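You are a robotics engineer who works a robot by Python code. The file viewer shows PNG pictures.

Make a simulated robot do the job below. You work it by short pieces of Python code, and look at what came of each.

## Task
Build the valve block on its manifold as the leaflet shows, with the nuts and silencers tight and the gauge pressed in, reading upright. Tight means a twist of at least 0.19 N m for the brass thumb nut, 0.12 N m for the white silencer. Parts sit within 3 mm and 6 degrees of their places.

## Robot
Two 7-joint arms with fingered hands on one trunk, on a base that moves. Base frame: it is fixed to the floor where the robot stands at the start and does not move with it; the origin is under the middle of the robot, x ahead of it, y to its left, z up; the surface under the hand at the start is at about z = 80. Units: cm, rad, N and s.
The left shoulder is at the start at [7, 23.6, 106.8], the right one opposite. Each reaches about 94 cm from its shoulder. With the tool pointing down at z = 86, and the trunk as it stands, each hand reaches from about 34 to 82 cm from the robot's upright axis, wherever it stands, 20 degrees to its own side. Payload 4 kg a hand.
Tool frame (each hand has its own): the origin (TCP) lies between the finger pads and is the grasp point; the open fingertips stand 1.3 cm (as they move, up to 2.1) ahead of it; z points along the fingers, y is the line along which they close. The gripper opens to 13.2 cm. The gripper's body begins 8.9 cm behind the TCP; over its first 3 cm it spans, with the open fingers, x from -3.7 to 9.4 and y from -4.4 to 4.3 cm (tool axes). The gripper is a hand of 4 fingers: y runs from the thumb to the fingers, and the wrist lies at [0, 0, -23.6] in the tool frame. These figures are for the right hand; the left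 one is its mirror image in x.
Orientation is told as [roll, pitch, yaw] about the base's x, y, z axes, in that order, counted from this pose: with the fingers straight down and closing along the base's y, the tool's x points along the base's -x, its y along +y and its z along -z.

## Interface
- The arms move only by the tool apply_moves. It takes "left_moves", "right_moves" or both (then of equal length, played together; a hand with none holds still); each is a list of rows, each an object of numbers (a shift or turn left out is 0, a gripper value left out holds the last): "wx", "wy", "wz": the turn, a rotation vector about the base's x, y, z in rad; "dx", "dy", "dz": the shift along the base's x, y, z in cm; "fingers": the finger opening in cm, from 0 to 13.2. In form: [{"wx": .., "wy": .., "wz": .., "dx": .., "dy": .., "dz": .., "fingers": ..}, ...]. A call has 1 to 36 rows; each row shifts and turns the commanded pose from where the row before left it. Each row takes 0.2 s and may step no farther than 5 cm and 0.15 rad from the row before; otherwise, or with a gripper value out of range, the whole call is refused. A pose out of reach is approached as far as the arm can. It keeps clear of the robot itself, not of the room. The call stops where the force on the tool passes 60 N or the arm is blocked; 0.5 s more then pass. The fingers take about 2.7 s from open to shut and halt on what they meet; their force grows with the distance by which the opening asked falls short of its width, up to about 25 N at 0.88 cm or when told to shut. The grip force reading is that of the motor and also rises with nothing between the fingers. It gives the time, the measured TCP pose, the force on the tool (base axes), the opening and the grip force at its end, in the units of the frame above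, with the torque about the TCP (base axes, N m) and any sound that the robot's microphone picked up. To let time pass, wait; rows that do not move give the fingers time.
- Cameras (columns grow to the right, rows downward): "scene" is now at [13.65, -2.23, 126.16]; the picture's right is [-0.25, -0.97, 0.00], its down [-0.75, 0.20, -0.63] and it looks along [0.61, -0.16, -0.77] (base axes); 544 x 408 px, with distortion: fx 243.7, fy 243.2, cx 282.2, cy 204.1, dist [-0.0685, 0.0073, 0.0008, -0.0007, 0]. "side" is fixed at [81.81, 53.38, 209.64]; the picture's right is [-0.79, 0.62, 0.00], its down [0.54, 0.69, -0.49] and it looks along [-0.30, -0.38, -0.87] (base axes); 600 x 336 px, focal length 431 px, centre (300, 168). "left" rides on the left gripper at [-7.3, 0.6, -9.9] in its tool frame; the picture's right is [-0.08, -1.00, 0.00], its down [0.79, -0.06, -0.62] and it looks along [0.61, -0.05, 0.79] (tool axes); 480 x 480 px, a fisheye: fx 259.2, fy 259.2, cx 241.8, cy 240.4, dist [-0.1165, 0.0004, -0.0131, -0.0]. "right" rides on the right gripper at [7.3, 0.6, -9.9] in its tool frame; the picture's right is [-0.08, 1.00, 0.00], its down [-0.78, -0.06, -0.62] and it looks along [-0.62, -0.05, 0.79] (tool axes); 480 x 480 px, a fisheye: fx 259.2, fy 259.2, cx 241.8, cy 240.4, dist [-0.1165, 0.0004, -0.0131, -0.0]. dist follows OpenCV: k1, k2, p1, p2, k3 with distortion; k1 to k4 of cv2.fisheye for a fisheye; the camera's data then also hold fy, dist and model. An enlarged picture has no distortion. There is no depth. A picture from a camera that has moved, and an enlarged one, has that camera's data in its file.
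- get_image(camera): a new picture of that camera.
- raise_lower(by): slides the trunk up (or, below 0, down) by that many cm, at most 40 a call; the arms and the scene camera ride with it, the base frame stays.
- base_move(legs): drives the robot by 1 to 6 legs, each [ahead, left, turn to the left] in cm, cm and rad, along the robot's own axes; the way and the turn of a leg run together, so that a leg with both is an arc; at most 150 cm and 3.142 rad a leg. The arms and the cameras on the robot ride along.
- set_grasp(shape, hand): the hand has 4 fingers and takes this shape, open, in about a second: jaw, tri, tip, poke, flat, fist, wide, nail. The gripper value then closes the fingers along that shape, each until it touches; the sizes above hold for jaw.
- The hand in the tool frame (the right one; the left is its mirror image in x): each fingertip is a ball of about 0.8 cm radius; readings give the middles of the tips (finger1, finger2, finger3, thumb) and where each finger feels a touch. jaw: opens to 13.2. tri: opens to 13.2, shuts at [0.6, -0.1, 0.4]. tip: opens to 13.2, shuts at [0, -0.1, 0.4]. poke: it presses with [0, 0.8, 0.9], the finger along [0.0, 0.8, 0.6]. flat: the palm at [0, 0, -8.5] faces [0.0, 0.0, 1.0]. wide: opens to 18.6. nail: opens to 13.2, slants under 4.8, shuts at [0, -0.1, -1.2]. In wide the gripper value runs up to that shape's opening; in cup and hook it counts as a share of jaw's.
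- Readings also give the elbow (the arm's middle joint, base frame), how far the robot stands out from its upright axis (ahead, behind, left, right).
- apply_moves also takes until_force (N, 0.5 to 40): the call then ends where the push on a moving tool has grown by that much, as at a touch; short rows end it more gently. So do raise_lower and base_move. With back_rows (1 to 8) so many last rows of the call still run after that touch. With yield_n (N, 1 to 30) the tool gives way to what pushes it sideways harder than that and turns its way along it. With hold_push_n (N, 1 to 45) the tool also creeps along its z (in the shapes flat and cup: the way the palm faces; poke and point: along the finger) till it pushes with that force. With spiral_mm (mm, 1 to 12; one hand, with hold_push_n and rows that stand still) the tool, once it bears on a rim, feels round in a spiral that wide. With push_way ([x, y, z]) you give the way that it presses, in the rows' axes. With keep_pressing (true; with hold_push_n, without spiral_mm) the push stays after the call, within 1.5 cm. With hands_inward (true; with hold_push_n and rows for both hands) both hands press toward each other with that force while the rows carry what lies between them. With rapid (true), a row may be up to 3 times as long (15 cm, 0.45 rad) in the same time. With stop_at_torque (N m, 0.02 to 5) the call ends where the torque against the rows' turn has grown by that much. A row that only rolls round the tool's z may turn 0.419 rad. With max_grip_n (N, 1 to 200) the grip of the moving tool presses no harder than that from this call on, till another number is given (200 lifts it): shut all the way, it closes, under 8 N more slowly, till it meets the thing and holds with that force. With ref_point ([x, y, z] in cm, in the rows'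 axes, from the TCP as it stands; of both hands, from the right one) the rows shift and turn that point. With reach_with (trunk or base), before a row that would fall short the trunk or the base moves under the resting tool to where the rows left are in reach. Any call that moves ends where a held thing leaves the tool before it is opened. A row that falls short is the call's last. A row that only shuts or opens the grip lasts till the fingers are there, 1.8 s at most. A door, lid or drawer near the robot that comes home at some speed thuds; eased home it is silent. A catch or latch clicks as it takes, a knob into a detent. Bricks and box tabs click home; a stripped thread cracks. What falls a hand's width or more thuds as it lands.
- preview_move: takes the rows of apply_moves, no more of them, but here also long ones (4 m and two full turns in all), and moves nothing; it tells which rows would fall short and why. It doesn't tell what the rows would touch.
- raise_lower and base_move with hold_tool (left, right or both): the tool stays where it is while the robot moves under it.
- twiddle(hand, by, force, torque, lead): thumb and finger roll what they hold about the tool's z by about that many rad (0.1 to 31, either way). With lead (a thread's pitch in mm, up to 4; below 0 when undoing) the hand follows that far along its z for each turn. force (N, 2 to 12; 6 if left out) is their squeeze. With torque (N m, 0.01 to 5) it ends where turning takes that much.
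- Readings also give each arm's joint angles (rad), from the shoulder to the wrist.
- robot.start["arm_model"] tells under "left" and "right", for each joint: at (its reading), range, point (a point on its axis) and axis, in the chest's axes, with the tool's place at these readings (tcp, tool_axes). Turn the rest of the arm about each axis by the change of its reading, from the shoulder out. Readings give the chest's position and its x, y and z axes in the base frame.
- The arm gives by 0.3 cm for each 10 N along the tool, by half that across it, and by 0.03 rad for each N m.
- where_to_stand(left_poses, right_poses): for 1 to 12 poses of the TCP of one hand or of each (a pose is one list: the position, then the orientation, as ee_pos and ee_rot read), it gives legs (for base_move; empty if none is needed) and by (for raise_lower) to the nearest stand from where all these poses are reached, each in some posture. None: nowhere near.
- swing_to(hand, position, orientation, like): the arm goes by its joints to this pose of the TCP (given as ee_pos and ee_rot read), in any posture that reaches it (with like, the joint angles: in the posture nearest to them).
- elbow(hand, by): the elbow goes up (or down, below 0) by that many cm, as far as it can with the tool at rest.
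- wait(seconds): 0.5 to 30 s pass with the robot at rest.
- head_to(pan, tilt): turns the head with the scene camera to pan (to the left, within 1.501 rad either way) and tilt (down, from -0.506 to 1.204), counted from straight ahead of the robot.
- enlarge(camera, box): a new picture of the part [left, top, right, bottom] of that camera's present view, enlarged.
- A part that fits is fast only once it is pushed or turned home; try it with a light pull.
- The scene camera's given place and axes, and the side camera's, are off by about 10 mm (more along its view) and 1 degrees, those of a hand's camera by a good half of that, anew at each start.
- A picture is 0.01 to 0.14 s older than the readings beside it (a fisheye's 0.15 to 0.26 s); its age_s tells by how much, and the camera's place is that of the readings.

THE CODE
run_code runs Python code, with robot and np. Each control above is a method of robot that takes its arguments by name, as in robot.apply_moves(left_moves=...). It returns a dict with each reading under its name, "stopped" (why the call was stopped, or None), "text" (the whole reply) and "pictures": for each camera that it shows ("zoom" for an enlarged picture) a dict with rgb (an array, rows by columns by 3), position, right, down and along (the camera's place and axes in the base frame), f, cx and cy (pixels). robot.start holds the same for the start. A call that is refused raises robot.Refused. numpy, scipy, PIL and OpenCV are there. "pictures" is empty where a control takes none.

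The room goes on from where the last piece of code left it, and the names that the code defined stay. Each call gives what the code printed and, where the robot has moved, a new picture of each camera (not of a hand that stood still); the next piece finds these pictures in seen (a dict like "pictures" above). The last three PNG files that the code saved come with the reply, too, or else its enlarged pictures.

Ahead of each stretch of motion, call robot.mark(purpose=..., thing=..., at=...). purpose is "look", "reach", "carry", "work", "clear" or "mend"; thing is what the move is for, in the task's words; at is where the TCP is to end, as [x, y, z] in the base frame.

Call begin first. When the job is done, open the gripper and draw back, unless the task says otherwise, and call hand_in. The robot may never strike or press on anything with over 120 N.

Request:
begin()

```text
The code runs in /workdir/runs/start0.
t: 0.0
left_ee_pos: [44.66, 19.38, 116.68]
left_ee_rot: [-0.001, 0.003, 0.001]
left_wrist_force: [0.6, -0.2, 0.3]
left_ft_torque: [0.06, -0.02, 0.02]
left_opening: 13.2
left_gripper_force: 0.1
left_shape: jaw
left_fingertips: [[-2.26, 7.47, 0.59], [-0.02, 7.39, 0.44], [2.32, 7.49, 0.47], [-0.08, -7.61, 0.33]]
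left_joint angles: [2.965, 0.197, -2.536, 1.562, -1.461, 1.309, -2.445]
left_elbow: [15.75, 28.79, 140.07]
right_ee_pos: [44.0, -20.17, 107.04]
right_ee_rot: [0.0, 0.002, -0.001]
right_wrist_force: [1.1, 0.2, -0.5]
right_ft_torque: [0.01, -0.03, -0.02]
right_opening: 13.17
right_gripper_force: 0.1
right_shape: jaw
right_fingertips: [[2.4, 7.39, 0.5], [0.1, 7.38, 0.51], [-2.3, 7.34, 0.47], [-0.04, -7.52, 0.42]]
right_joint angles: [2.742, 0.539, -2.178, 1.859, -1.461, 0.934, 1.056]
right_elbow: [20.93, -39.34, 134.76]
trunk travel left (down, up): [-54.7, 39.3]
robot x, y, heading: [-0.29, -0.32, 0.005]
stands out: [54.6, 28.8, 36.2, 47.1]
chest position: [0.34, -0.07, 106.61]
chest axes: [[1.0, 0.0, -0.0026], [0.0, 1.0, 0.0003], [0.0026, -0.0003, 1.0]]
head pan, tilt: [-0.258, 0.881]
at 0 s; pictures: scene, right, left, side
```

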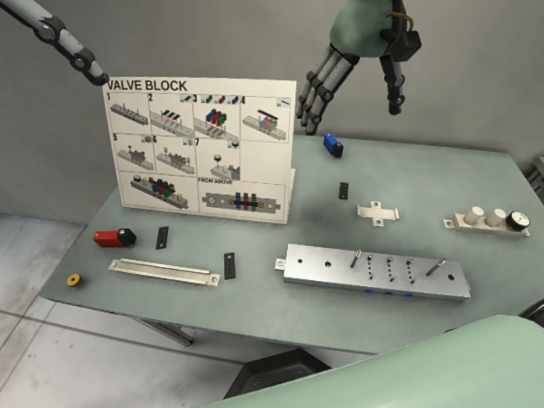

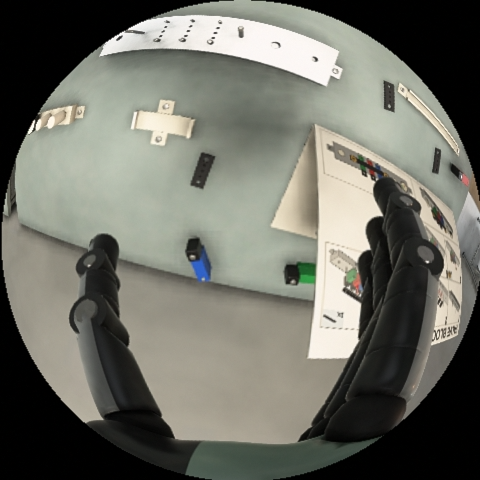

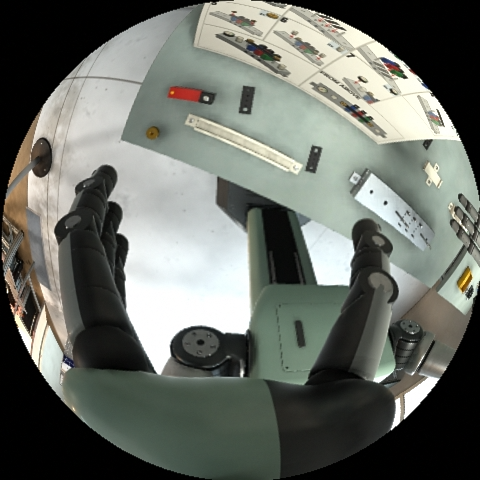

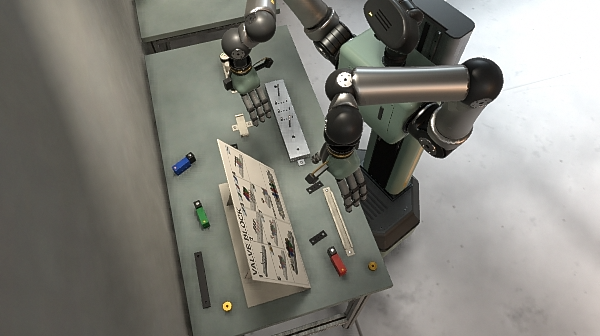

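```python
from PIL import Image
import cv2
def save(p,name):
    Image.fromarray(np.asarray(p['rgb']).astype(np.uint8)).save(name)
r=robot.enlarge(camera='scene',box=[95,70,305,230]); save(r['pictures']['zoom'],'z1.png')
print(r['text']); print({k:v for k,v in r['pictures']['zoom'].items() if k!='rgb'}, r['pictures']['zoom']['rgb'].shape)
r=robot.enlarge(camera='scene',box=[105,85,200,155]); save(r['pictures']['zoom'],'z2.png')
r=robot.enlarge(camera='scene',box=[195,85,295,155]); save(r['pictures']['zoom'],'z3.png')
print(robot.start.keys())
```

```text
2.40 times; it has an f, cx and cy of its own
{'position': array([ 13.65,  -2.23, 126.16]), 'right': array([-2.549e-01, -9.670e-01,  4.000e-04]), 'down': array([-0.7482,  0.197 , -0.6336]), 'along': array([ 0.6126, -0.1618, -0.7737]), 'f': 585.9, 'cx': 483.4, 'cy': 344.8, 'age_s': 0.019} (410, 544, 3)
dict_keys(['stopped', 'text', 't', 'left_ee_pos', 'left_ee_rot', 'left_wrist_force', 'left_ft_torque', 'left_opening', 'left_gripper_force', 'left_shape', 'left_fingertips', 'left_joint angles', 'left_elbow', 'right_ee_pos', 'right_ee_rot', 'right_wrist_force', 'right_ft_torque', 'right_opening', 'right_gripper_force', 'right_shape', 'right_fingertips', 'right_joint angles', 'right_elbow', 'trunk travel left (down, up)', 'robot x, y, heading', 'stands out', 'chest position', 'chest axes', 'head pan, tilt', 'pictures', 'arm_model'])
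at 0 s; pictures: z1.png, z2.png, z3.png
```

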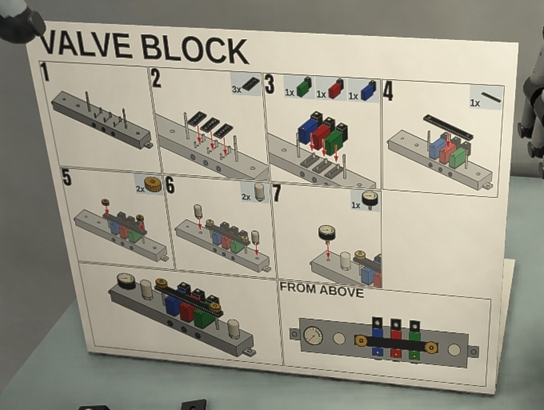

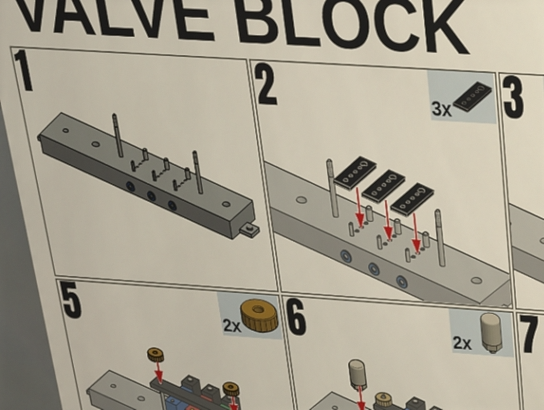

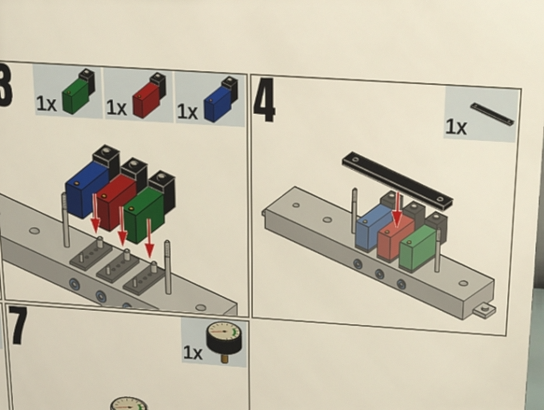

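```python
def zoom(cam,box,name):
    r=robot.enlarge(camera=cam,box=box); p=r['pictures']['zoom']; save(p,name); return p
a=zoom('scene',[195,175,293,225],'z1.png')
a=zoom('scene',[112,130,200,215],'z2.png')
a=zoom('scene',[145,88,200,135],'z3.png')
```

```text
at 0 s; pictures: z1.png, z2.png, z3.png
```

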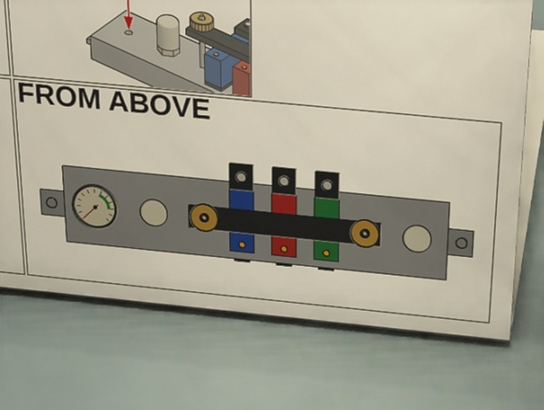

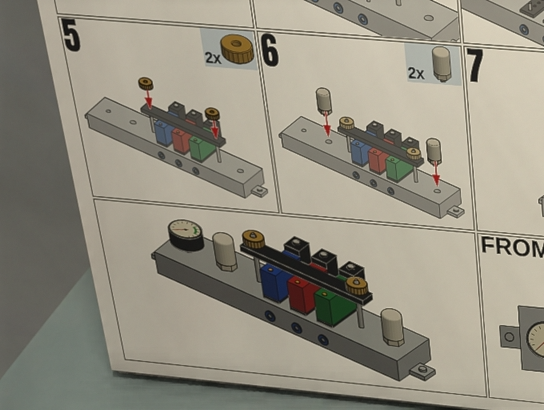

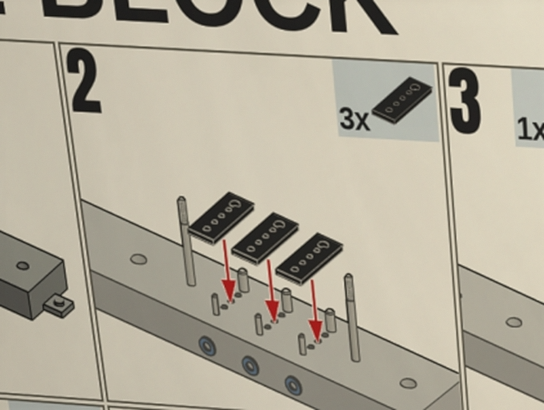

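```python
zm=zoom('scene',[270,200,480,330],'z1.png')
zr=zoom('scene',[430,180,544,260],'z2.png')
zl=zoom('scene',[55,200,245,310],'z3.png')
```

```text
at 0 s; pictures: z1.png, z2.png, z3.png
```

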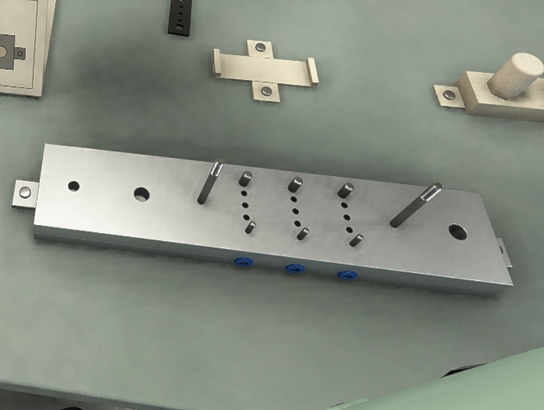

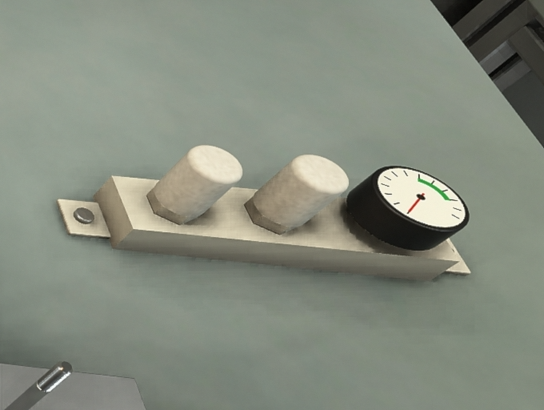

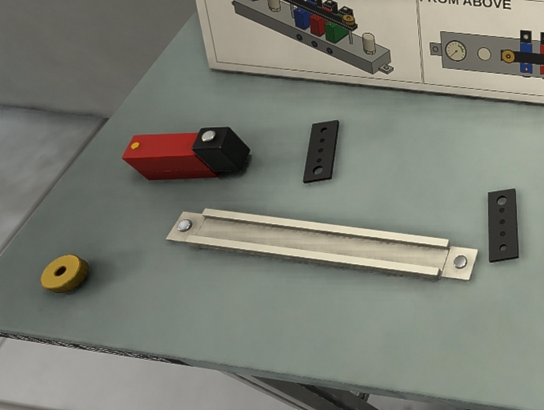

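```python
zs1=zoom('side',[160,140,340,336],'z1.png')
zs2=zoom('side',[280,160,400,290],'z2.png')
zs3=zoom('side',[200,50,330,180],'z3.png')
for z in (zs1,zs2,zs3): print({k:v for k,v in z.items() if k!='rgb'}, z['rgb'].shape)
for k,z in robot.start['pictures'].items(): print(k,{k:v for k,v in z.items() if k!='rgb'}, z['rgb'].shape)
print(robot.start['arm_model'])
```

```text
{'position': array([ 81.81,  53.38, 209.64]), 'right': array([-0.7882,  0.6154,  0.    ]), 'down': array([ 0.5375,  0.6884, -0.4871]), 'along': array([-0.2998, -0.3839, -0.8733]), 'f': 738.1, 'cx': 385.7, 'cy': 48.0, 'age_s': 0.06} (336, 600, 3)
{'position': array([ 81.81,  53.38, 209.64]), 'right': array([-0.7882,  0.6154,  0.    ]), 'down': array([ 0.5375,  0.6884, -0.4871]), 'along': array([-0.2998, -0.3839, -0.8733]), 'f': 1112.9, 'cx': 196.6, 'cy': 20.7, 'age_s': 0.06} (336, 600, 3)
{'position': array([ 81.81,  53.38, 209.64]), 'right': array([-0.7882,  0.6154,  0.    ]), 'down': array([ 0.5375,  0.6884, -0.4871]), 'along': array([-0.2998, -0.3839, -0.8733]), 'f': 1112.9, 'cx': 390.5, 'cy': 305.0, 'age_s': 0.06} (336, 600, 3)
scene {'position': array([ 13.65,  -2.23, 126.16]), 'right': array([-2.549e-01, -9.670e-01,  4.000e-04]), 'down': array([-0.7482,  0.197 , -0.6336]), 'along': array([ 0.6126, -0.1618, -0.7737]), 'f': 243.7, 'cx': 282.2, 'cy': 204.1, 'fy': 243.2, 'dist': array([-0.0685,  0.0073,  0.0008, -0.0007,  0.    ]), 'model': 'radial', 'age_s': 0.019} (408, 544, 3)
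right {'position': array([ 36.87, -19.72, 116.85]), 'right': array([0.0776, 0.997 , 0.0017]), 'down': array([ 0.7851, -0.0621,  0.6162]), 'along': array([ 0.6145, -0.0465, -0.7876]), 'f': 259.2, 'cx': 241.8, 'cy': 240.4, 'fy': 259.2, 'dist': array([-0.1165,  0.0004, -0.0131, -0.    ]), 'model': 'fisheye', 'age_s': 0.168} (480, 480, 3)
left {'position': array([ 51.87,  20.11, 126.5 ]), 'right': array([ 0.079 , -0.9969,  0.0014]), 'down': array([-0.7835, -0.0612,  0.6184]), 'along': array([-0.6164, -0.0499, -0.7859]), 'f': 259.2, 'cx': 241.8, 'cy': 240.4, 'fy': 259.2, 'dist': array([-0.1165,  0.0004, -0.0131, -0.    ]), 'model': 'fisheye', 'age_s': 0.226} (480, 480, 3)
side {'position': array([ 81.81,  53.38, 209.64]), 'right': array([-0.7882,  0.6154,  0.    ]), 'down': array([ 0.5375,  0.6884, -0.4871]), 'along': array([-0.2998, -0.3839, -0.8733]), 'f': 430.6, 'cx': 300.0, 'cy': 168.0, 'age_s': 0.06} (336, 600, 3)
{'left': {'at': [2.96497, 0.1974, -2.53579, 1.56242, -1.46171, 1.3083, -2.44468], 'range': [[-1.15192, 2.96706], [-0.40143, 2.56563], [-2.56563, 2.56563], [0.03491, 2.51327], [-1.46608, 1.46608], [-2.00713, 2.00713], [-3.00197, 3.00197]], 'point': [[6.72, 16.26, 0.04], [6.72, 23.58, 0.04], [8.49, 25.63, 10.1], [15.22, 28.65, 33.48], [38.99, 13.69, 35.84], [43.86, 19.5, 33.81], [43.88, 19.49, 28.31]], 'axis': [[0.0, -1.0, 0.0003], [-0.9849, 0.0001, 0.173], [-0.1697, -0.1964, -0.9657], [0.5329, 0.806, -0.2575], [-0.1627, -0.201, -0.966], [-0.7674, 0.6412, -0.0041], [-0.0038, 0.0019, 1.0]], 'slides': [False, False, False, False, False, False, False], 'tcp': [43.95, 19.45, 10.18], 'tool_axes': [[-1.0, -0.001, -0.0038], [-0.001, 1.0, -0.0019], [0.0038, -0.0019, -1.0]]}, 'right': {'at': [2.74174, 0.53948, -2.17747, 1.85843, -1.46102, 0.93427, 1.05592], 'range': [[-1.15192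, 2.96706], [-0.40143, 2.56563], [-2.56563, 2.56563], [0.03491, 2.51327], [-1.46608, 1.46608], [-2.00713, 2.00713], [-3.00197, 3.00197]], 'point': [[6.72, -16.19, 0.05], [6.72, -23.52, 0.05], [10.18, -28.87, 8.3], [20.41, -39.14, 28.07], [37.9, -17.04, 28.83], [43.41, -20.15, 24.2], [43.44, -20.16, 18.7]], 'axis': [[0.0, -1.0, 0.0003], [0.9221, -0.0001, -0.3869], [0.3319, -0.5135, 0.7913], [-0.6442, 0.4893, 0.5878], [0.5137, -0.2925, 0.8066], [0.4926, 0.8703, 0.0018], [0.0044, -0.0004, -1.0]], 'slides': [False, False, False, False, False, False, False], 'tcp': [43.51, -20.16, 0.56], 'tool_axes': [[-1.0, 0.0002, -0.0044], [0.0002, 1.0, -0.0004], [0.0044, -0.0004, -1.0]]}}
at 0 s; pictures: z1.png, z2.png, z3.png
```

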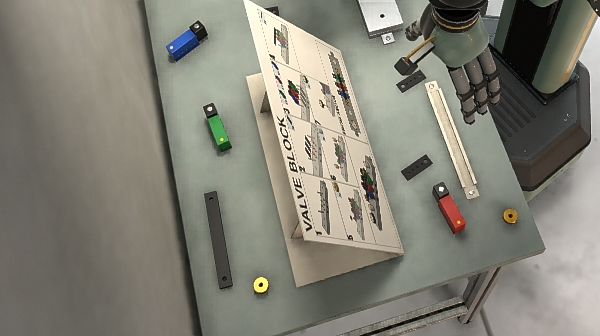

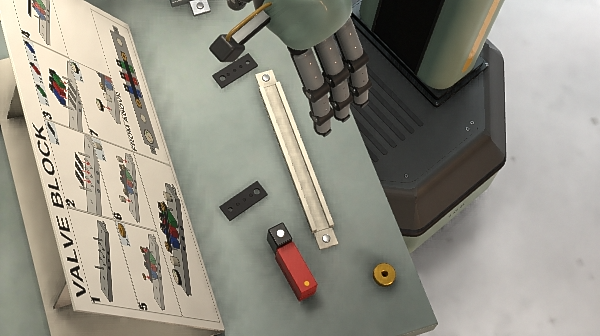

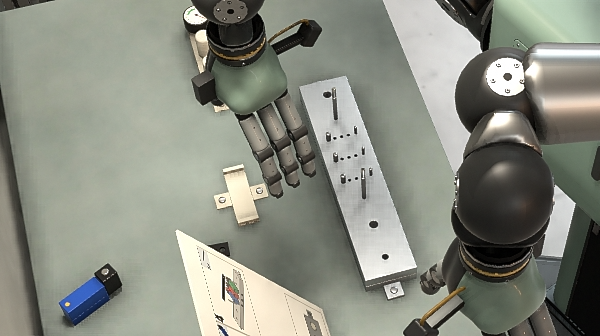

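```python
from scipy.spatial.transform import Rotation as Rot
from scipy.optimize import least_squares
np.set_printoptions(precision=3,suppress=True,linewidth=160)
def axes(p):
    M=np.array([p['right'],p['down'],p['along']],float).T
    U,S,Vt=np.linalg.svd(M); return U@Vt
def cam_ray(p,uv):
    u,v=uv; fx=p['f']; fy=p.get('fy',fx)
    x=(u-p['cx'])/fx; y=(v-p['cy'])/fy
    m=p.get('model')
    if m=='fisheye':
        k=p['dist']; rd=np.hypot(x,y); th=rd
        for i in range(30):
            f=th*(1+k[0]*th**2+k[1]*th**4+k[2]*th**6+k[3]*th**8)-rd
            df=1+3*k[0]*th**2+5*k[1]*th**4+7*k[2]*th**6+9*k[3]*th**8
            th-=f/df
        d=np.array([np.sin(th)*x/max(rd,1e-9),np.sin(th)*y/max(rd,1e-9),np.cos(th)])
    elif m=='radial':
        K=np.array([[fx,0,p['cx']],[0,fy,p['cy']],[0,0,1]])
        q=cv2.undistortPointsIter(np.array([[[u,v]]],float),K,np.array(p['dist'],float),None,None,(3,50,1e-9))[0,0]
        d=np.array([q[0],q[1],1])
    else: d=np.array([x,y,1.])
    return d/np.linalg.norm(d)
def ray(p,uv): return np.array(p['position'],float), axes(p)@cam_ray(p,uv)
def onz(p,uv,z):
    o,d=ray(p,uv); return o+d*(z-o[2])/d[2]
def cam_proj(p,c):
    c=np.atleast_2d(c); fx=p['f']; fy=p.get('fy',fx); m=p.get('model')
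    if m=='fisheye':
        k=p['dist']; r=np.hypot(c[:,0],c[:,1]); th=np.arctan2(r,c[:,2])
        rd=th*(1+k[0]*th**2+k[1]*th**4+k[2]*th**6+k[3]*th**8)
        x=c[:,0]/np.maximum(r,1e-9)*rd; y=c[:,1]/np.maximum(r,1e-9)*rd
    else:
        x=c[:,0]/c[:,2]; y=c[:,1]/c[:,2]
        if m=='radial':
            k1,k2,p1,p2,k3=p['dist']; r2=x*x+y*y; g=1+k1*r2+k2*r2**2+k3*r2**3
            x,y=x*g+2*p1*x*y+p2*(r2+2*x*x), y*g+p1*(r2+2*y*y)+2*p2*x*y
    return np.stack([x*fx+p['cx'],y*fy+p['cy']],1)
def proj(p,P):
    P=np.array(P,float); c=(np.atleast_2d(P)-np.array(p['position']))@axes(p); o=cam_proj(p,c)
    return o[0] if P.ndim==1 else o
def tri(obs):
    A=np.zeros((3,3)); b=np.zeros(3)
    for p,uv in obs:
        o,d=ray(p,uv); M=np.eye(3)-np.outer(d,d); A+=M; b+=M@o
    X=np.linalg.solve(A,b)
    return X,[np.linalg.norm(np.cross(X-ray(p,uv)[0],ray(p,uv)[1])) for p,uv in obs]
R0=np.diag([-1.,1,-1])
def Rtool(rpy): return Rot.from_euler('xyz',rpy).as_matrix()@R0
def rpy_of(R): return Rot.from_matrix(R@R0.T).as_euler('xyz')
S0=robot.start['pictures']
for n,uv in dict(G1=(343,190),G2=(229,265),G3=(162,237),nutA=(73,280)).items(): print(n,onz(S0['scene'],uv,80))
for n,uv in dict(G1=(203,170),G2=(389,96),G3=(437,160)).items(): print('R',n,onz(S0['right'],uv,80))
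for n,uv in dict(G2=(314,158),G3=(247,99),nutA=(153,132)).items(): print('L',n,onz(S0['left'],uv,80))
for n,uv in dict(G2=(314,187),G3=(318,238),nutA=(372,266),nutB=(227,306),bar1=(198,257),bar2=(206,303),green=(201,214),blue=(184,163),red=(336,262)).items(): print('S',n,onz(S0['side'],uv,80))
print(tri([(S0['scene'],(229,265)),(S0['right'],(389,96)),(S0['left'],(314,158)),(S0['side'],(314,187))]))
print(tri([(S0['scene'],(343,190)),(S0['right'],(203,170))]))
zA=zoom('scene',[340,238,452,305],'z1.png')
zB=zoom('right',[100,5,260,85],'z2.png')
zC=zoom('right',[160,130,240,210],'z3.png')
```

```text
G1 [ 50.765 -28.284  80.   ]
G2 [37.387  2.731 80.   ]
G3 [47.838 16.552 80.   ]
nutA [41.706 34.476 80.   ]
R G1 [ 51.383 -26.798  80.   ]
R G2 [37.328  4.709 80.   ]
R G3 [47.834 19.804 80.   ]
L G2 [36.96   4.687 80.   ]
L G3 [47.316 18.758 80.   ]
L nutA [40.467 36.241 80.   ]
S G2 [38.102  5.059 80.   ]
S G3 [48.416 19.86  80.   ]
S nutA [41.075 37.001 80.   ]
S nutB [82.577 19.676 80.   ]
S bar1 [81.545  1.815 80.   ]
S bar2 [86.963 15.166 80.   ]
S green [73.243 -9.925 80.   ]
S blue [ 67.812 -29.945  80.   ]
S red [48.946 29.27  80.   ]
(array([37.412,  4.219, 79.605]), [np.float64(1.455036612067201), np.float64(0.6319072469122627), np.float64(0.66553752266426), np.float64(0.7946967723850502)])
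(array([ 50.37 , -27.102,  81.207]), [np.float64(0.7520462868542684), np.float64(0.7520462868542819)])
at 0 s; pictures: z1.png, z2.png, z3.png
```

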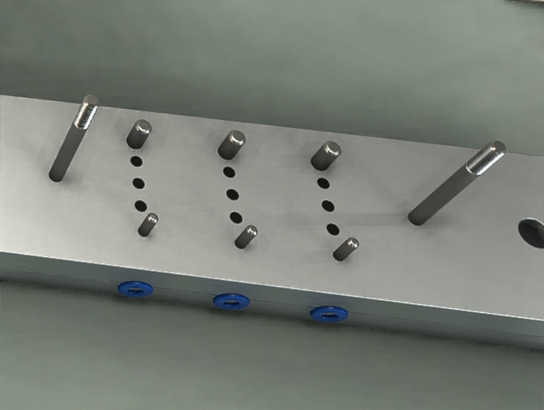

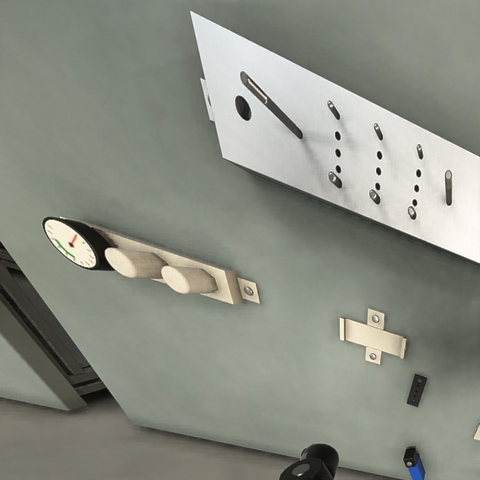

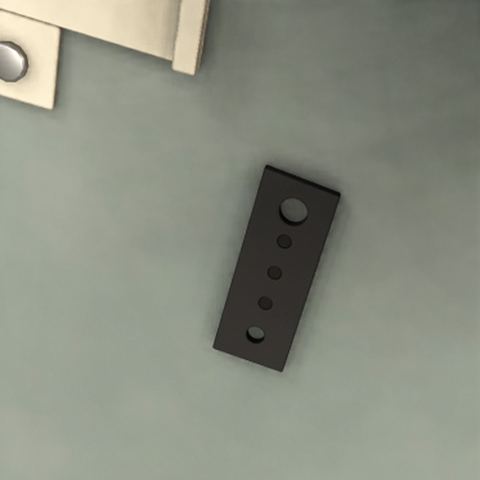

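```python
def zoom_at(cam,P,half,name=None,base=None):
    b=base if base is not None else robot.get_image(camera=cam)['pictures'][cam]
    uv=proj(b,P); H,W=b['rgb'].shape[:2]
    hx=half; hy=half*H/W
    box=[max(0,uv[0]-hx),max(0,uv[1]-hy),min(W,uv[0]+hx),min(H,uv[1]+hy)]
    p=robot.enlarge(camera=cam,box=[int(round(x)) for x in box])['pictures']['zoom']
    if name: save(p,name)
    return p
def mont(ps,name,cols=2):
    ims=[np.asarray(p['rgb'] if isinstance(p,dict) else p).astype(np.uint8) for p in ps]
    h=max(i.shape[0] for i in ims); w=max(i.shape[1] for i in ims)
    rows=(len(ims)+cols-1)//cols
    out=np.zeros((rows*h,cols*w,3),np.uint8)
    for k,i in enumerate(ims): out[(k//cols)*h:(k//cols)*h+i.shape[0],(k%cols)*w:(k%cols)*w+i.shape[1]]=i
    Image.fromarray(out).save(name)
zD=zoom('side',[250,75,325,170],'z1.png')
zE=zoom('right',[150,15,250,55],'z2.png')
zF=zoom('right',[260,30,345,90],'z3.png')
for z in (zD,zE,zF): print({k:v for k,v in z.items() if k!='rgb'}, z['rgb'].shape)
```

```text
{'position': array([ 81.81,  53.38, 209.64]), 'right': array([-0.788,  0.615,  0.   ]), 'down': array([ 0.537,  0.688, -0.487]), 'along': array([-0.3  , -0.384, -0.873]), 'f': 1522.9, 'cx': 344.2, 'cy': 328.9, 'age_s': 0.06} (336, 600, 3)
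{'position': array([ 36.87, -19.72, 116.85]), 'right': array([0.078, 0.997, 0.002]), 'down': array([ 0.785, -0.062,  0.616]), 'along': array([ 0.615, -0.046, -0.788]), 'f': 218.1, 'cx': 467.5, 'cy': 467.5, 'age_s': 0.168} (480, 480, 3)
{'position': array([ 36.87, -19.72, 116.85]), 'right': array([0.078, 0.997, 0.002]), 'down': array([ 0.785, -0.062,  0.616]), 'along': array([ 0.615, -0.046, -0.788]), 'f': 520.4, 'cx': 11.3, 'cy': 841.9, 'age_s': 0.168} (480, 480, 3)
at 0 s; pictures: z1.png, z2.png, z3.png
```

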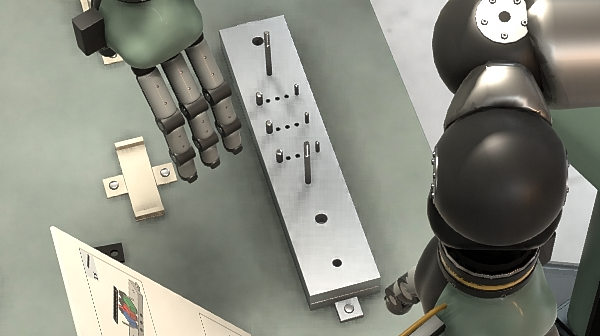

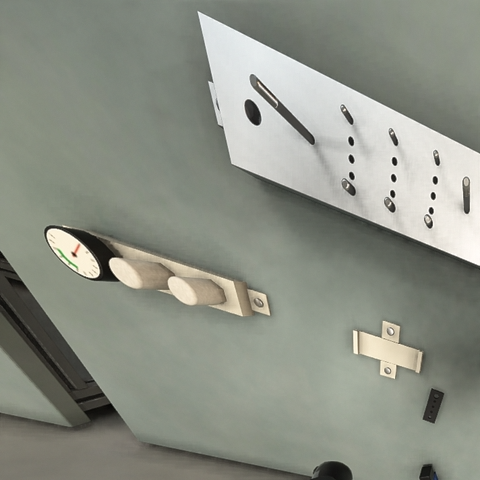

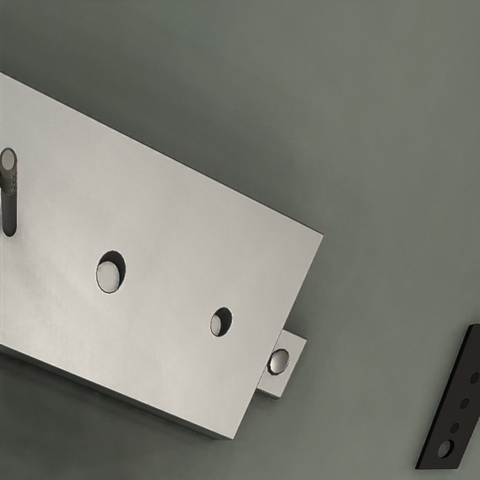

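```python
zS_G2=zoom('scene',[195,245,255,290],None)
zS_G3=zoom('scene',[90,215,180,282],None)
zS_G1=zoom('scene',[325,170,405,230],None)
zS_bl=zoom('scene',[300,120,365,168],None)
mont([zS_G2,zS_G3,zS_G1,zS_bl],'z1.png')
zL_G2=zoom('left',[280,130,380,200],None)
zL_G3=zoom('left',[160,70,265,140],None)
zL_n=zoom('left',[130,90,210,150],None)
zL_m=zoom('left',[345,160,440,255],None)
mont([zL_G2,zL_G3,zL_n,zL_m],'z2.png')
zD1=zoom('side',[295,170,345,250],None)
zD2=zoom('side',[310,225,390,285],None)
zD3=zoom('side',[180,245,250,315],None)
zD4=zoom('side',[165,148,225,232],None)
mont([zD1,zD2,zD3,zD4],'z3.png')
```

```text
Traceback (most recent call last):
  File "code7", line 2, in <module>
    zS_G2=zoom('scene',[195,245,255,290],None)
  File "code2", line 3, in zoom
    r=robot.enlarge(camera=cam,box=box); p=r['pictures']['zoom']; save(p,name); return p
                                                                  ~~~~^^^^^^^^
  File "code1", line 5, in save
    Image.fromarray(np.asarray(p['rgb']).astype(np.uint8)).save(name)
    ~~~~~~~~~~~~~~~~~~~~~~~~~~~~~~~~~~~~~~~~~~~~~~~~~~~~~~~~~~~^^^^^^
ValueError: unknown file extension:
at 0 s; pictures: 020_zoom.png
```

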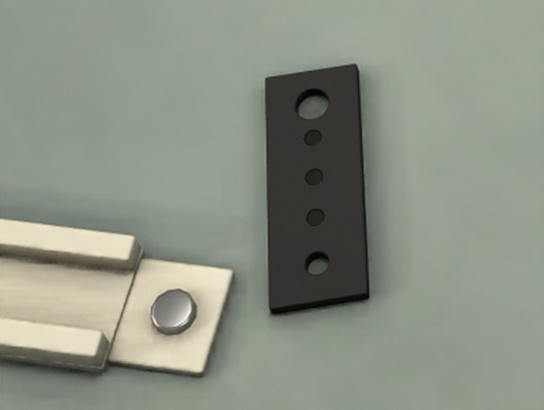

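```python
def zoom(cam,box,name=None):
    r=robot.enlarge(camera=cam,box=[int(round(b)) for b in box]); p=r['pictures']['zoom']
    if name: save(p,name)
    return p
zS_G2=zoom('scene',[195,245,255,290],None)
zS_G3=zoom('scene',[90,215,180,282],None)
zS_G1=zoom('scene',[325,170,405,230],None)
zS_bl=zoom('scene',[300,120,365,168],None)
mont([zS_G2,zS_G3,zS_G1,zS_bl],'z1.png')
zL_G2=zoom('left',[280,130,380,200],None)
zL_G3=zoom('left',[160,70,265,140],None)
zL_n=zoom('left',[130,90,210,150],None)
zL_m=zoom('left',[345,160,440,255],None)
mont([zL_G2,zL_G3,zL_n,zL_m],'z2.png')
zD1=zoom('side',[295,170,345,250],None)
zD2=zoom('side',[310,225,390,285],None)
zD3=zoom('side',[180,245,250,315],None)
zD4=zoom('side',[165,148,225,232],None)
mont([zD1,zD2,zD3,zD4],'z3.png')
```

```text
at 0 s; pictures: z1.png, z2.png, z3.png
```

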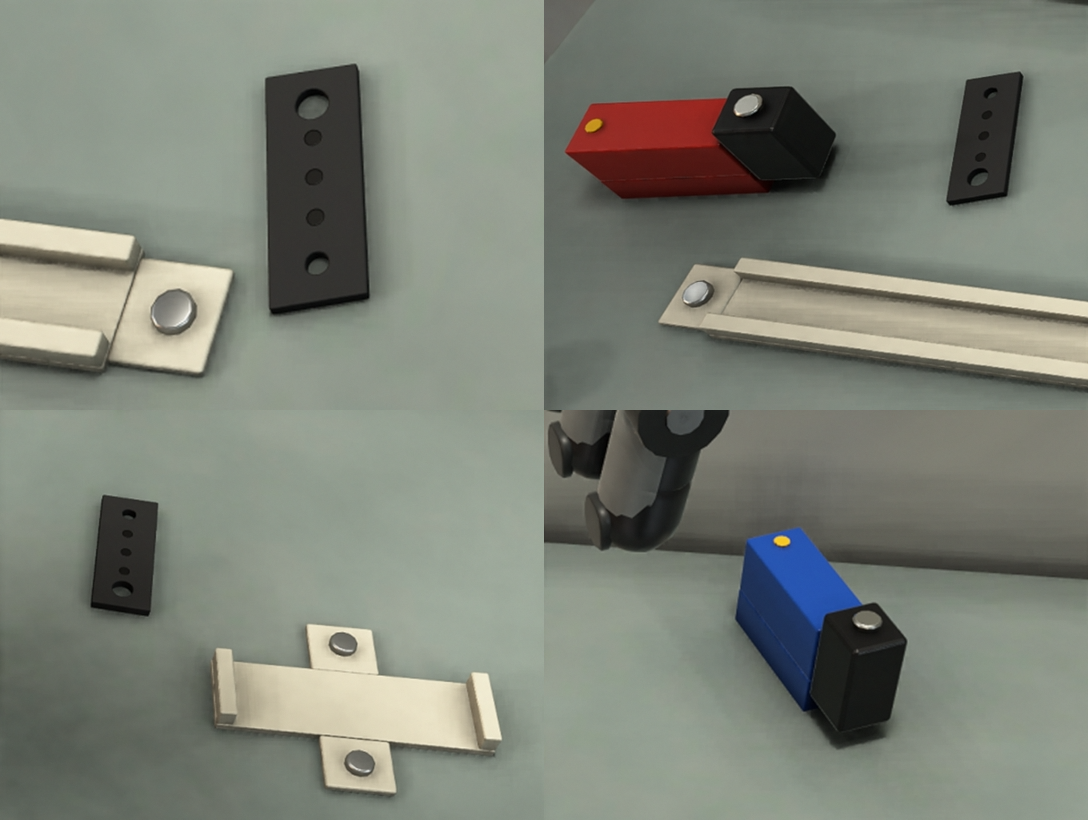

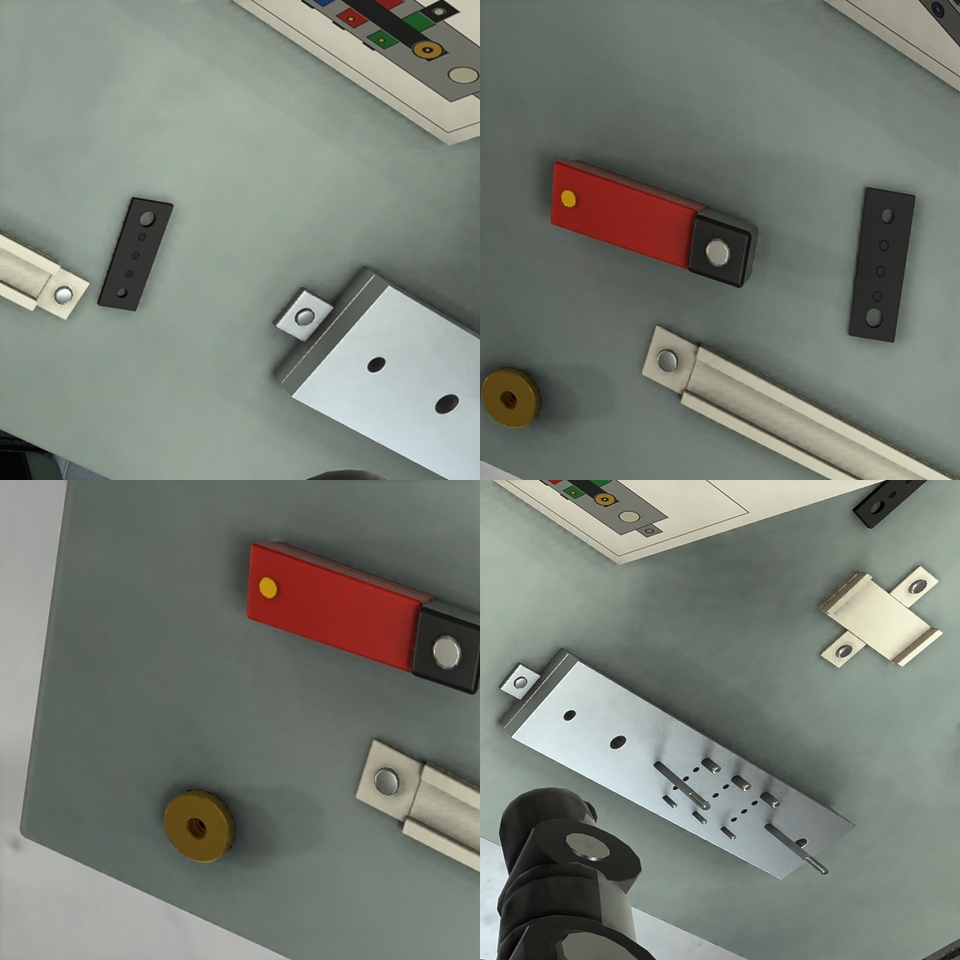

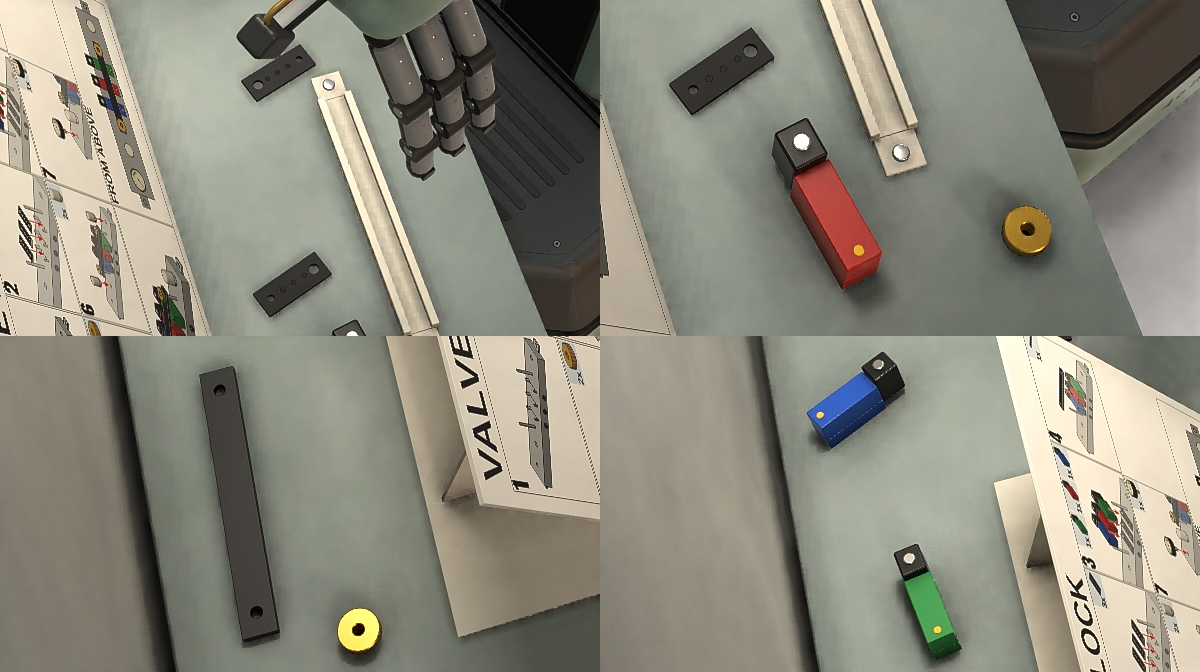

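```python
OBS=[]  # (cam, pic, name, uv, sigma)
def add(cam,p,d,off=(0,0),sig=1.0):
    q={k:v for k,v in p.items() if k!='rgb'}
    for n,uv in d.items(): OBS.append((cam,q,n,np.array(uv,float)-np.array(off),sig))
add('scene',zS_G2,dict(G2b=(312,104),G2s=(317,263),trR=(174,310)))
add('scene',zS_G3,dict(rdot=(594,126),rcap=(748,104),trL=(698,292),G3s=(990,93),G3b=(977,177)),(544,0))
add('scene',zS_G1,dict(G1s=(129,514),G1b=(122,589),crF=(343,643),crN=(360,763)),(0,410))
add('scene',zS_bl,dict(bdot=(782,541),bcap=(867,620)),(544,410))
add('scene',zm,dict(hG=(73.5,186),hL=(141.5,194.5),hR=(457.5,232),mS=(25,192),cFL=(46,143.5),cNL=(33,224.5),cNR=(513,285),cFR=(480,193),rkS=(449,95)))
add('scene',zA,dict(p1f=(136.5,161),p1m=(138.5,183.5),p1n=(140.5,206),p2f=(229,172),p2m=(232.5,194.5),p2n=(236,217.5),p3f=(323,183),p3m=(328,206),p3n=(333,229.5),sL=(91,101),sR=(499,147)))
add('scene',zl,dict(nutA=(60,271)))
add('left',zL_G2,dict(G2b=(147.5,218),G2s=(122,292.5),trR=(64,295),mS=(305,317),hG=(376.5,364.5),hL=(447,404),cFL=(389,286),cNL=(293,398)))
add('left',zL_G3,dict(rdot=(89,199),rcap=(237,252),trL=(188,360),G3s=(407,215.5),G3b=(394,317)))
add('left',zL_n,dict(rdot=(268,108),rcap=(446.5,172),trL=(386,301),nutA=(198,347)))
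add('left',zL_m,dict(mS=(40,202),hG=(89.5,235),hL=(137.5,262),hR=(321,362),crN=(365,171),crF=(438,106),G1b=(397,27),cFR=(375,345),cNR=(303,399),sL=(226,325),sR=(346,390)))
add('right',zC,dict(G1b=(293,210),G1s=(255.5,333),crF=(10,61)))
add('right',zE,dict(hR=(252.5,112),p3n=(350,141),p3m=(351,158),p3f=(352,175),p2n=(394.5,161),p2m=(393.5,178),p2f=(392.5,194),p1n=(435,180),p1m=(433.5,195),p1f=(431.5,211),crN=(391,331),crF=(388,370),rkS=(259,302),cNR=(198,11),cFR=(231,163),sR=(255,79),sL=(466,181)))
add('right',zF,dict(hL=(110.5,271.5),hG=(221,322),mS=(279,361),cNL=(323,236),cFL=(233,439),sL=(8,159)))
add('side',zD,dict(hR=(257.5,41),hL=(321,218),hG=(337,262.5),mS=(349,309),crF=(114,185),crN=(165,173),sR=(267,34),sL=(306.5,143)))
add('side',zD1,dict(G2b=(258,85),G2s=(299,61),trR=(329,85),G3s=(271,298.5),G3b=(314,269)))
add('side',zD2,dict(G3s=(93,90),G3b=(152,51),rcap=(201.5,142),rdot=(259,250),trL=(301,152),nutA=(428,229)))
add('side',zD4,dict(bdot=(220,79),bcap=(279,29)))
CAMS=['scene','side','left','right']
CAL={c:np.zeros(6) for c in CAMS}
def corr(cam,p,c=None):
    c=CAL[cam] if c is None else c
    A=axes(p); q=dict(p); q['position']=np.array(p['position'])+A@c[:3]
    B=A@Rot.from_rotvec(c[3:]).as_matrix(); q['right'],q['down'],q['along']=B.T
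    return q
PTS={}
def bundle(verbose=True,extra=None,fixed={}):
    names=sorted({o[2] for o in OBS if o[2] not in fixed})
    names=[n for n in names if sum(o[2]==n for o in OBS)>=2]
    for n in names:
        if n not in PTS: PTS[n]=tri([(corr(o[0],o[1]),o[3]) for o in OBS if o[2]==n])[0]
    obs=[o for o in OBS if o[2] in names or o[2] in fixed]
    Ax=[axes(o[1]) for o in obs]
    x0=np.concatenate([CAL[c] for c in CAMS]+[PTS[n] for n in names])
    def res(x):
        C={c:x[6*i:6*i+6] for i,c in enumerate(CAMS)}; P={n:x[24+3*i:27+3*i] for i,n in enumerate(names)}; P.update(fixed)
        Rc={c:Rot.from_rotvec(C[c][3:]).as_matrix() for c in CAMS}
        r=[]
        for o,A in zip(obs,Ax):
            c=((P[o[2]]-o[1]['position'])@A-C[o[0]][:3])@Rc[o[0]]
            r.append((cam_proj(o[1],c)[0]-o[3])/o[4])
        for c in CAMS:
            s=(1.0,0.012) if c in('scene','side') else (0.4,0.007)
            r.append(C[c][:3]/s[0]); r.append(C[c][3:]/s[1])
        if extra: r.append(np.array(extra(P),float))
        return np.concatenate(r)
    s=least_squares(res,x0,loss='soft_l1',f_scale=2.0)
    for i,c in enumerate(CAMS): CAL[c]=s.x[6*i:6*i+6]
    for i,n in enumerate(names): PTS[n]=s.x[24+3*i:27+3*i]
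    r=res(s.x)[:2*len(obs)].reshape(-1,2)
    if verbose:
        print('rms',np.sqrt((r**2).mean()))
        for o,e in zip(obs,r):
            if np.hypot(*e)>2.5: print('  big',o[0],o[2],e)
        for c in CAMS: print(c,CAL[c])
    return s
def flat(P):
    top=[n for n in ['hG','hL','hR','cFL','cNL','cNR','cFR']+['p%d%s'%(i,k) for i in (1,2,3) for k in 'fmn']]
    m=np.mean([P[n][2] for n in top]); r=[(P[n][2]-m)/0.02 for n in top]
    g=['G1b','G1s','G2b','G2s','G3b','G3s']; m=np.mean([P[n][2] for n in g]); r+=[(P[n][2]-m)/0.03 for n in g]
    return r
s=bundle(extra=flat)
for n in PTS: print(n,PTS[n])
```

```text
rms 0.45453092837082615
scene [-0.123 -0.056 -0.846 -0.006 -0.025 -0.006]
side [-0.575 -0.293  0.325  0.006  0.004  0.009]
left [ 0.111  0.289 -0.776  0.007  0.003 -0.006]
right [ 0.16  -0.672  0.579  0.006 -0.007  0.   ]
G1b [ 49.023 -25.969  79.912]
G1s [ 52.634 -27.745  79.915]
G2b [39.102  4.09  79.907]
G2s [35.081  4.383 79.909]
G3b [45.617 18.795 79.911]
G3s [49.649 18.565 79.909]
bcap [ 64.098 -30.171  84.173]
bdot [ 70.437 -29.616  83.164]
cFL [37.569 -8.505 82.63 ]
cFR [ 24.872 -40.754  82.628]
cNL [30.932 -5.902 82.633]
cNR [ 18.258 -38.185  82.632]
crF [ 44.426 -32.718  80.1  ]
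crN [ 39.352 -30.793  80.072]
hG [33.238 -9.783 82.63 ]
hL [ 31.232 -14.85   82.628]
hR [ 22.566 -37.006  82.631]
mS [34.702 -6.007 80.386]
nutA [40.737 36.267 80.913]
p1f [ 29.356 -22.764  82.63 ]
p1m [ 28.385 -22.377  82.632]
p1n [ 27.469 -22.02   82.631]
p2f [ 27.954 -26.326  82.63 ]
p2m [ 27.01  -25.958  82.63 ]
p2n [ 26.068 -25.588  82.631]
p3f [ 26.54  -29.867  82.633]
p3m [ 25.591 -29.516  82.633]
p3n [ 24.665 -29.17   82.63 ]
rcap [48.026 25.586 84.21 ]
rdot [49.257 31.811 83.208]
rkS [ 34.765 -47.164  79.981]
sL [ 29.557 -19.151  89.197]
sR [ 24.258 -32.624  89.248]
trL [42.971 28.599 80.057]
trR [34.694  7.6   80.039]
at 0 s; pictures: none, as the robot has not moved
```

```python
def C(cam,p): return corr(cam,p)
# gasket corners
g=[onz(C('scene',zS_G2),uv,79.91) for uv in [(265,78),(357,64),(369,293),(270,309)]]
print('gasket',[np.linalg.norm(g[i]-g[(i+1)%4]) for i in range(4)], np.mean(g,0), (PTS['G2b']+PTS['G2s'])/2)
print('big hole',np.linalg.norm(onz(C('scene',zS_G2),(295,104),79.91)-onz(C('scene',zS_G2),(329,104),79.91)),'small',np.linalg.norm(onz(C('scene',zS_G2),(305,263),79.91)-onz(C('scene',zS_G2),(329,263),79.91)))
# red valve
g=[onz(C('left',zL_n),uv,83.15) for uv in [(251,64),(422,120),(412,191),(247,136)]]
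print('valve body',g,[np.linalg.norm(g[i]-g[(i+1)%4]) for i in range(4)])
g=[onz(C('left',zL_G3),uv,84.1) for uv in [(214,214),(272,230),(263,288),(208,269)]]
print('coil',g,[np.linalg.norm(g[i]-g[(i+1)%4]) for i in range(4)])
# pins
for n,a,b in [('b1',(141,127),(428,218)),('b3',(331,149),(345,182)),('s1',(153,218),(436,153)),('s3',(353,242),(343,108))]:
    print(n,tri([(C('scene',zA),a),(C('right',zE),b)]))
for n,a in [('b1',(138,141)),('b3',(322,163)),('s1',(145,232)),('s3',(339,256))]: print(n,onz(C('scene',zA),a,82.63))
# leaflet
sc=C('scene',S0['scene']); sd=C('side',S0['side']); rt=C('right',S0['right'])
print('leaf TR',tri([(sc,(296,81)),(sd,(216,138)),(rt,(308,358))]))
print('leaf TL',tri([(sc,(101,77)),(sd,(252,279))]))
print('leaf BR',onz(sc,(287,224),79.7),onz(rt,(315,124),79.7),'BL',onz(sc,(122,207),79.7),onz(sd,(310,288),79.7))
print('leaf base back',onz(sd,(219,184),79.7),onz(sd,(248,307),79.7))
print('table',[onz(sd,uv,79.7) for uv in [(392,287),(145,55),(286,25),(192,330)]])
print('bar',[onz(C('side',zD3),uv,80.3) for uv in [(220,54),(256,275),(199,38),(233,31),(279,296),(242,303)]],'nutB',onz(C('side',zD3),(358,294),80.9))
print('green',onz(C('side',zD4),(309,222),84.2),onz(C('side',zD4),(337,293),83.2))
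for n,a,b in [('sil1',(214,163),(180,289)),('sil2',(320,174),(122,271)),('gauge',(421,197),(72,253))]:
    print(n,tri([(C('scene',zr),a),(C('right',zE),b)]))
zH=zoom('side',[205,5,285,130],'z1.png')
zH2=zoom('scene',[285,0,445,140],'z2.png')
```

```text
gasket [np.float64(2.2127372802300007), np.float64(5.822127428497892), np.float64(2.2164072442629936), np.float64(5.8216352504550795)] [37.077  4.217 79.91 ] [37.091  4.237 79.908]
big hole 0.8174151253641403 small 0.5488418557155372
valve body [array([50.442, 32.263, 83.15 ]), array([49.372, 26.545, 83.15 ]), array([47.232, 26.963, 83.15 ]), array([48.386, 32.661, 83.15 ])] [np.float64(5.817361400656709), np.float64(2.1797615051901222), np.float64(5.814132549914045), np.float64(2.0938780034928954)]
coil [array([49.245, 26.539, 84.1  ]), array([48.903, 24.176, 84.1  ]), array([46.811, 24.538, 84.1  ]), array([47.304, 26.849, 84.1  ])] [np.float64(2.3868400454627046), np.float64(2.122953629848006), np.float64(2.3628988926791044), np.float64(1.9654855999852439)]
b1 (array([ 30.148, -22.984,  84.12 ]), [np.float64(0.03866438877194584), np.float64(0.03866438877194254)])
b3 (array([ 27.334, -30.14 ,  84.126]), [np.float64(0.056198799543945036), np.float64(0.056198799543951364)])
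s1 (array([ 26.418, -21.592,  84.112]), [np.float64(0.005666207726692061), np.float64(0.005666207726695746)])
s3 (array([ 23.637, -28.736,  84.108]), [np.float64(0.021118923855359743), np.float64(0.0211189238553562)])
b1 [ 30.181 -23.251  82.63 ]
b3 [ 27.366 -30.335  82.63 ]
s1 [ 26.409 -21.687  82.63 ]
s3 [ 23.628 -28.765  82.63 ]
leaf TR (array([ 58.311, -15.427, 106.276]), [np.float64(0.15880455768287982), np.float64(0.31891746045649577), np.float64(0.16593473233566544)])
leaf TL (array([ 73.728,  23.841, 106.202]), [np.float64(0.1294731532089164), np.float64(0.12947315320891178)])
leaf BR [44.364 -9.958 79.7  ] [44.117 -9.595 79.7  ] BL [59.73  29.851 79.7  ] [59.669 29.305 79.7  ]
leaf base back [ 61.679 -17.081  79.7  ] [77.361 22.269 79.7  ]
table [array([40.277, 44.379, 79.7  ]), array([ 52.698, -85.481,  79.7  ]), array([ -2.703, -63.375,  79.7  ]), array([93.55 , 17.529, 79.7  ])]
bar [array([80.603,  0.363, 80.3  ]), array([86.277, 13.609, 80.3  ]), array([81.098, -1.393, 80.3  ]), array([79.129, -0.422, 80.3  ]), array([85.855, 15.539, 80.3  ]), array([87.835, 14.489, 80.3  ])] nutB [82.035 18.591 80.9  ]
green [ 71.682 -13.106  84.2  ] [73.135 -7.004 83.2  ]
sil1 (array([ 33.336, -50.348,  85.759]), [np.float64(0.07976465658531655), np.float64(0.0797646565853314)])
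sil2 (array([ 31.482, -55.164,  85.656]), [np.float64(0.1002250274070344), np.float64(0.10022502740702192)])
gauge (array([ 29.535, -60.482,  84.4  ]), [np.float64(0.04656640032972465), np.float64(0.046566400329702926)])
at 0 s; pictures: z1.png, z2.png
```

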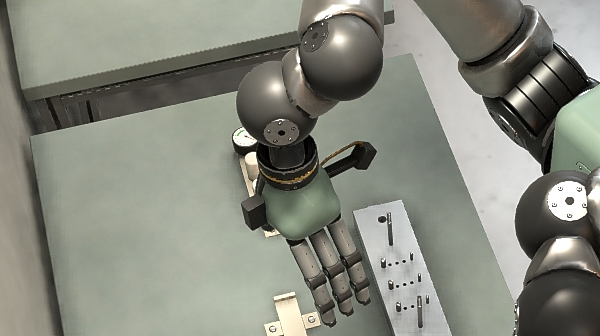

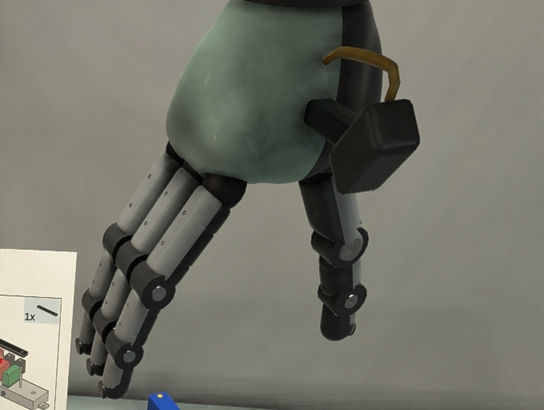

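```python
import time
YM=np.arctan2(-0.365,0.931)
def wts(hand,poses):
    t=time.time()
    r=robot.where_to_stand(**{hand+'_poses':[list(map(float,p)) for p in poses]})
    return r['text']
for hand in ('left','right'):
    for n,P in dict(st1=(28.4,-22.4,85),st2=(27,-26,85),st3=(25.6,-29.5,85),hG=(33.2,-9.8,87),hR=(22.6,-37,88),G3=(47.6,18.7,81),red=(48.8,29.5,82),nutA=(40.7,36.3,81),green=(72.4,-10,82),blue=(68,-29.8,82),bar=(83.4,7,81),nutB=(82,18.6,81),gauge=(29.5,-60.5,84)).items():
        print(hand,n,wts(hand,[[*P,0,0,YM]]))
print(proj(C('side',zH),S0['right']['position']),proj(C('scene',zH2),S0['right']['position']))
```

```text
left st1 legs: [[0.0, -7.5, 0.0]]
by: 0.0
left st2 legs: [[0.0, -7.5, 0.0]]
by: 0.0
left st3 legs: [[0.0, -15.0, 0.0]]
by: 0.0
left hG legs: []
by: 0.0
left hR legs: [[0.0, -22.5, 0.0]]
by: 0.0
left G3 legs: []
by: 0.0
left red legs: []
by: 0.0
left nutA legs: []
by: 0.0
left green legs: [[7.5, -7.5, 0.0], [0.0, 0.0, -0.262]]
by: 0.0
left blue legs: [[7.5, -22.5, 0.0], [0.0, 0.0, -0.262]]
by: 0.0
left bar legs: [[15.0, -7.5, 0.0], [0.0, 0.0, -0.262]]
by: 0.0
left nutB legs: [[22.5, 7.5, 0.0]]
by: 0.0
left gauge legs: [[-15.0, -30.0, 0.0], [0.0, 0.0, -0.524]]
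by: 0.0
right st1 legs: [[-7.5, 0.0, 0.0]]
by: 0.0
right st2 legs: [[-7.5, 0.0, 0.0]]
by: 0.0
right st3 legs: []
by: -20.0
right hG legs: []
by: 0.0
right hR legs: [[-7.5, 7.5, 0.0]]
by: 0.0
right G3 legs: [[7.5, 0.0, 0.0]]
by: 0.0
right red legs: [[7.5, 15.0, 0.0]]
by: 0.0
right nutA legs: [[0.0, 15.0, 0.0]]
by: 0.0
right green legs: [[15.0, 0.0, 0.0]]
by: 0.0
right blue legs: [[7.5, 0.0, 0.0]]
by: 0.0
right bar legs: [[15.0, 15.0, 0.0], [0.0, 0.0, 0.262]]
by: 0.0
right nutB legs: [[15.0, 7.5, 0.0], [0.0, 0.0, 0.524]]
by: 0.0
right gauge legs: []
by: 0.0
[355.596 172.118] [339.481 196.113]
at 0 s; pictures: scene, side
```

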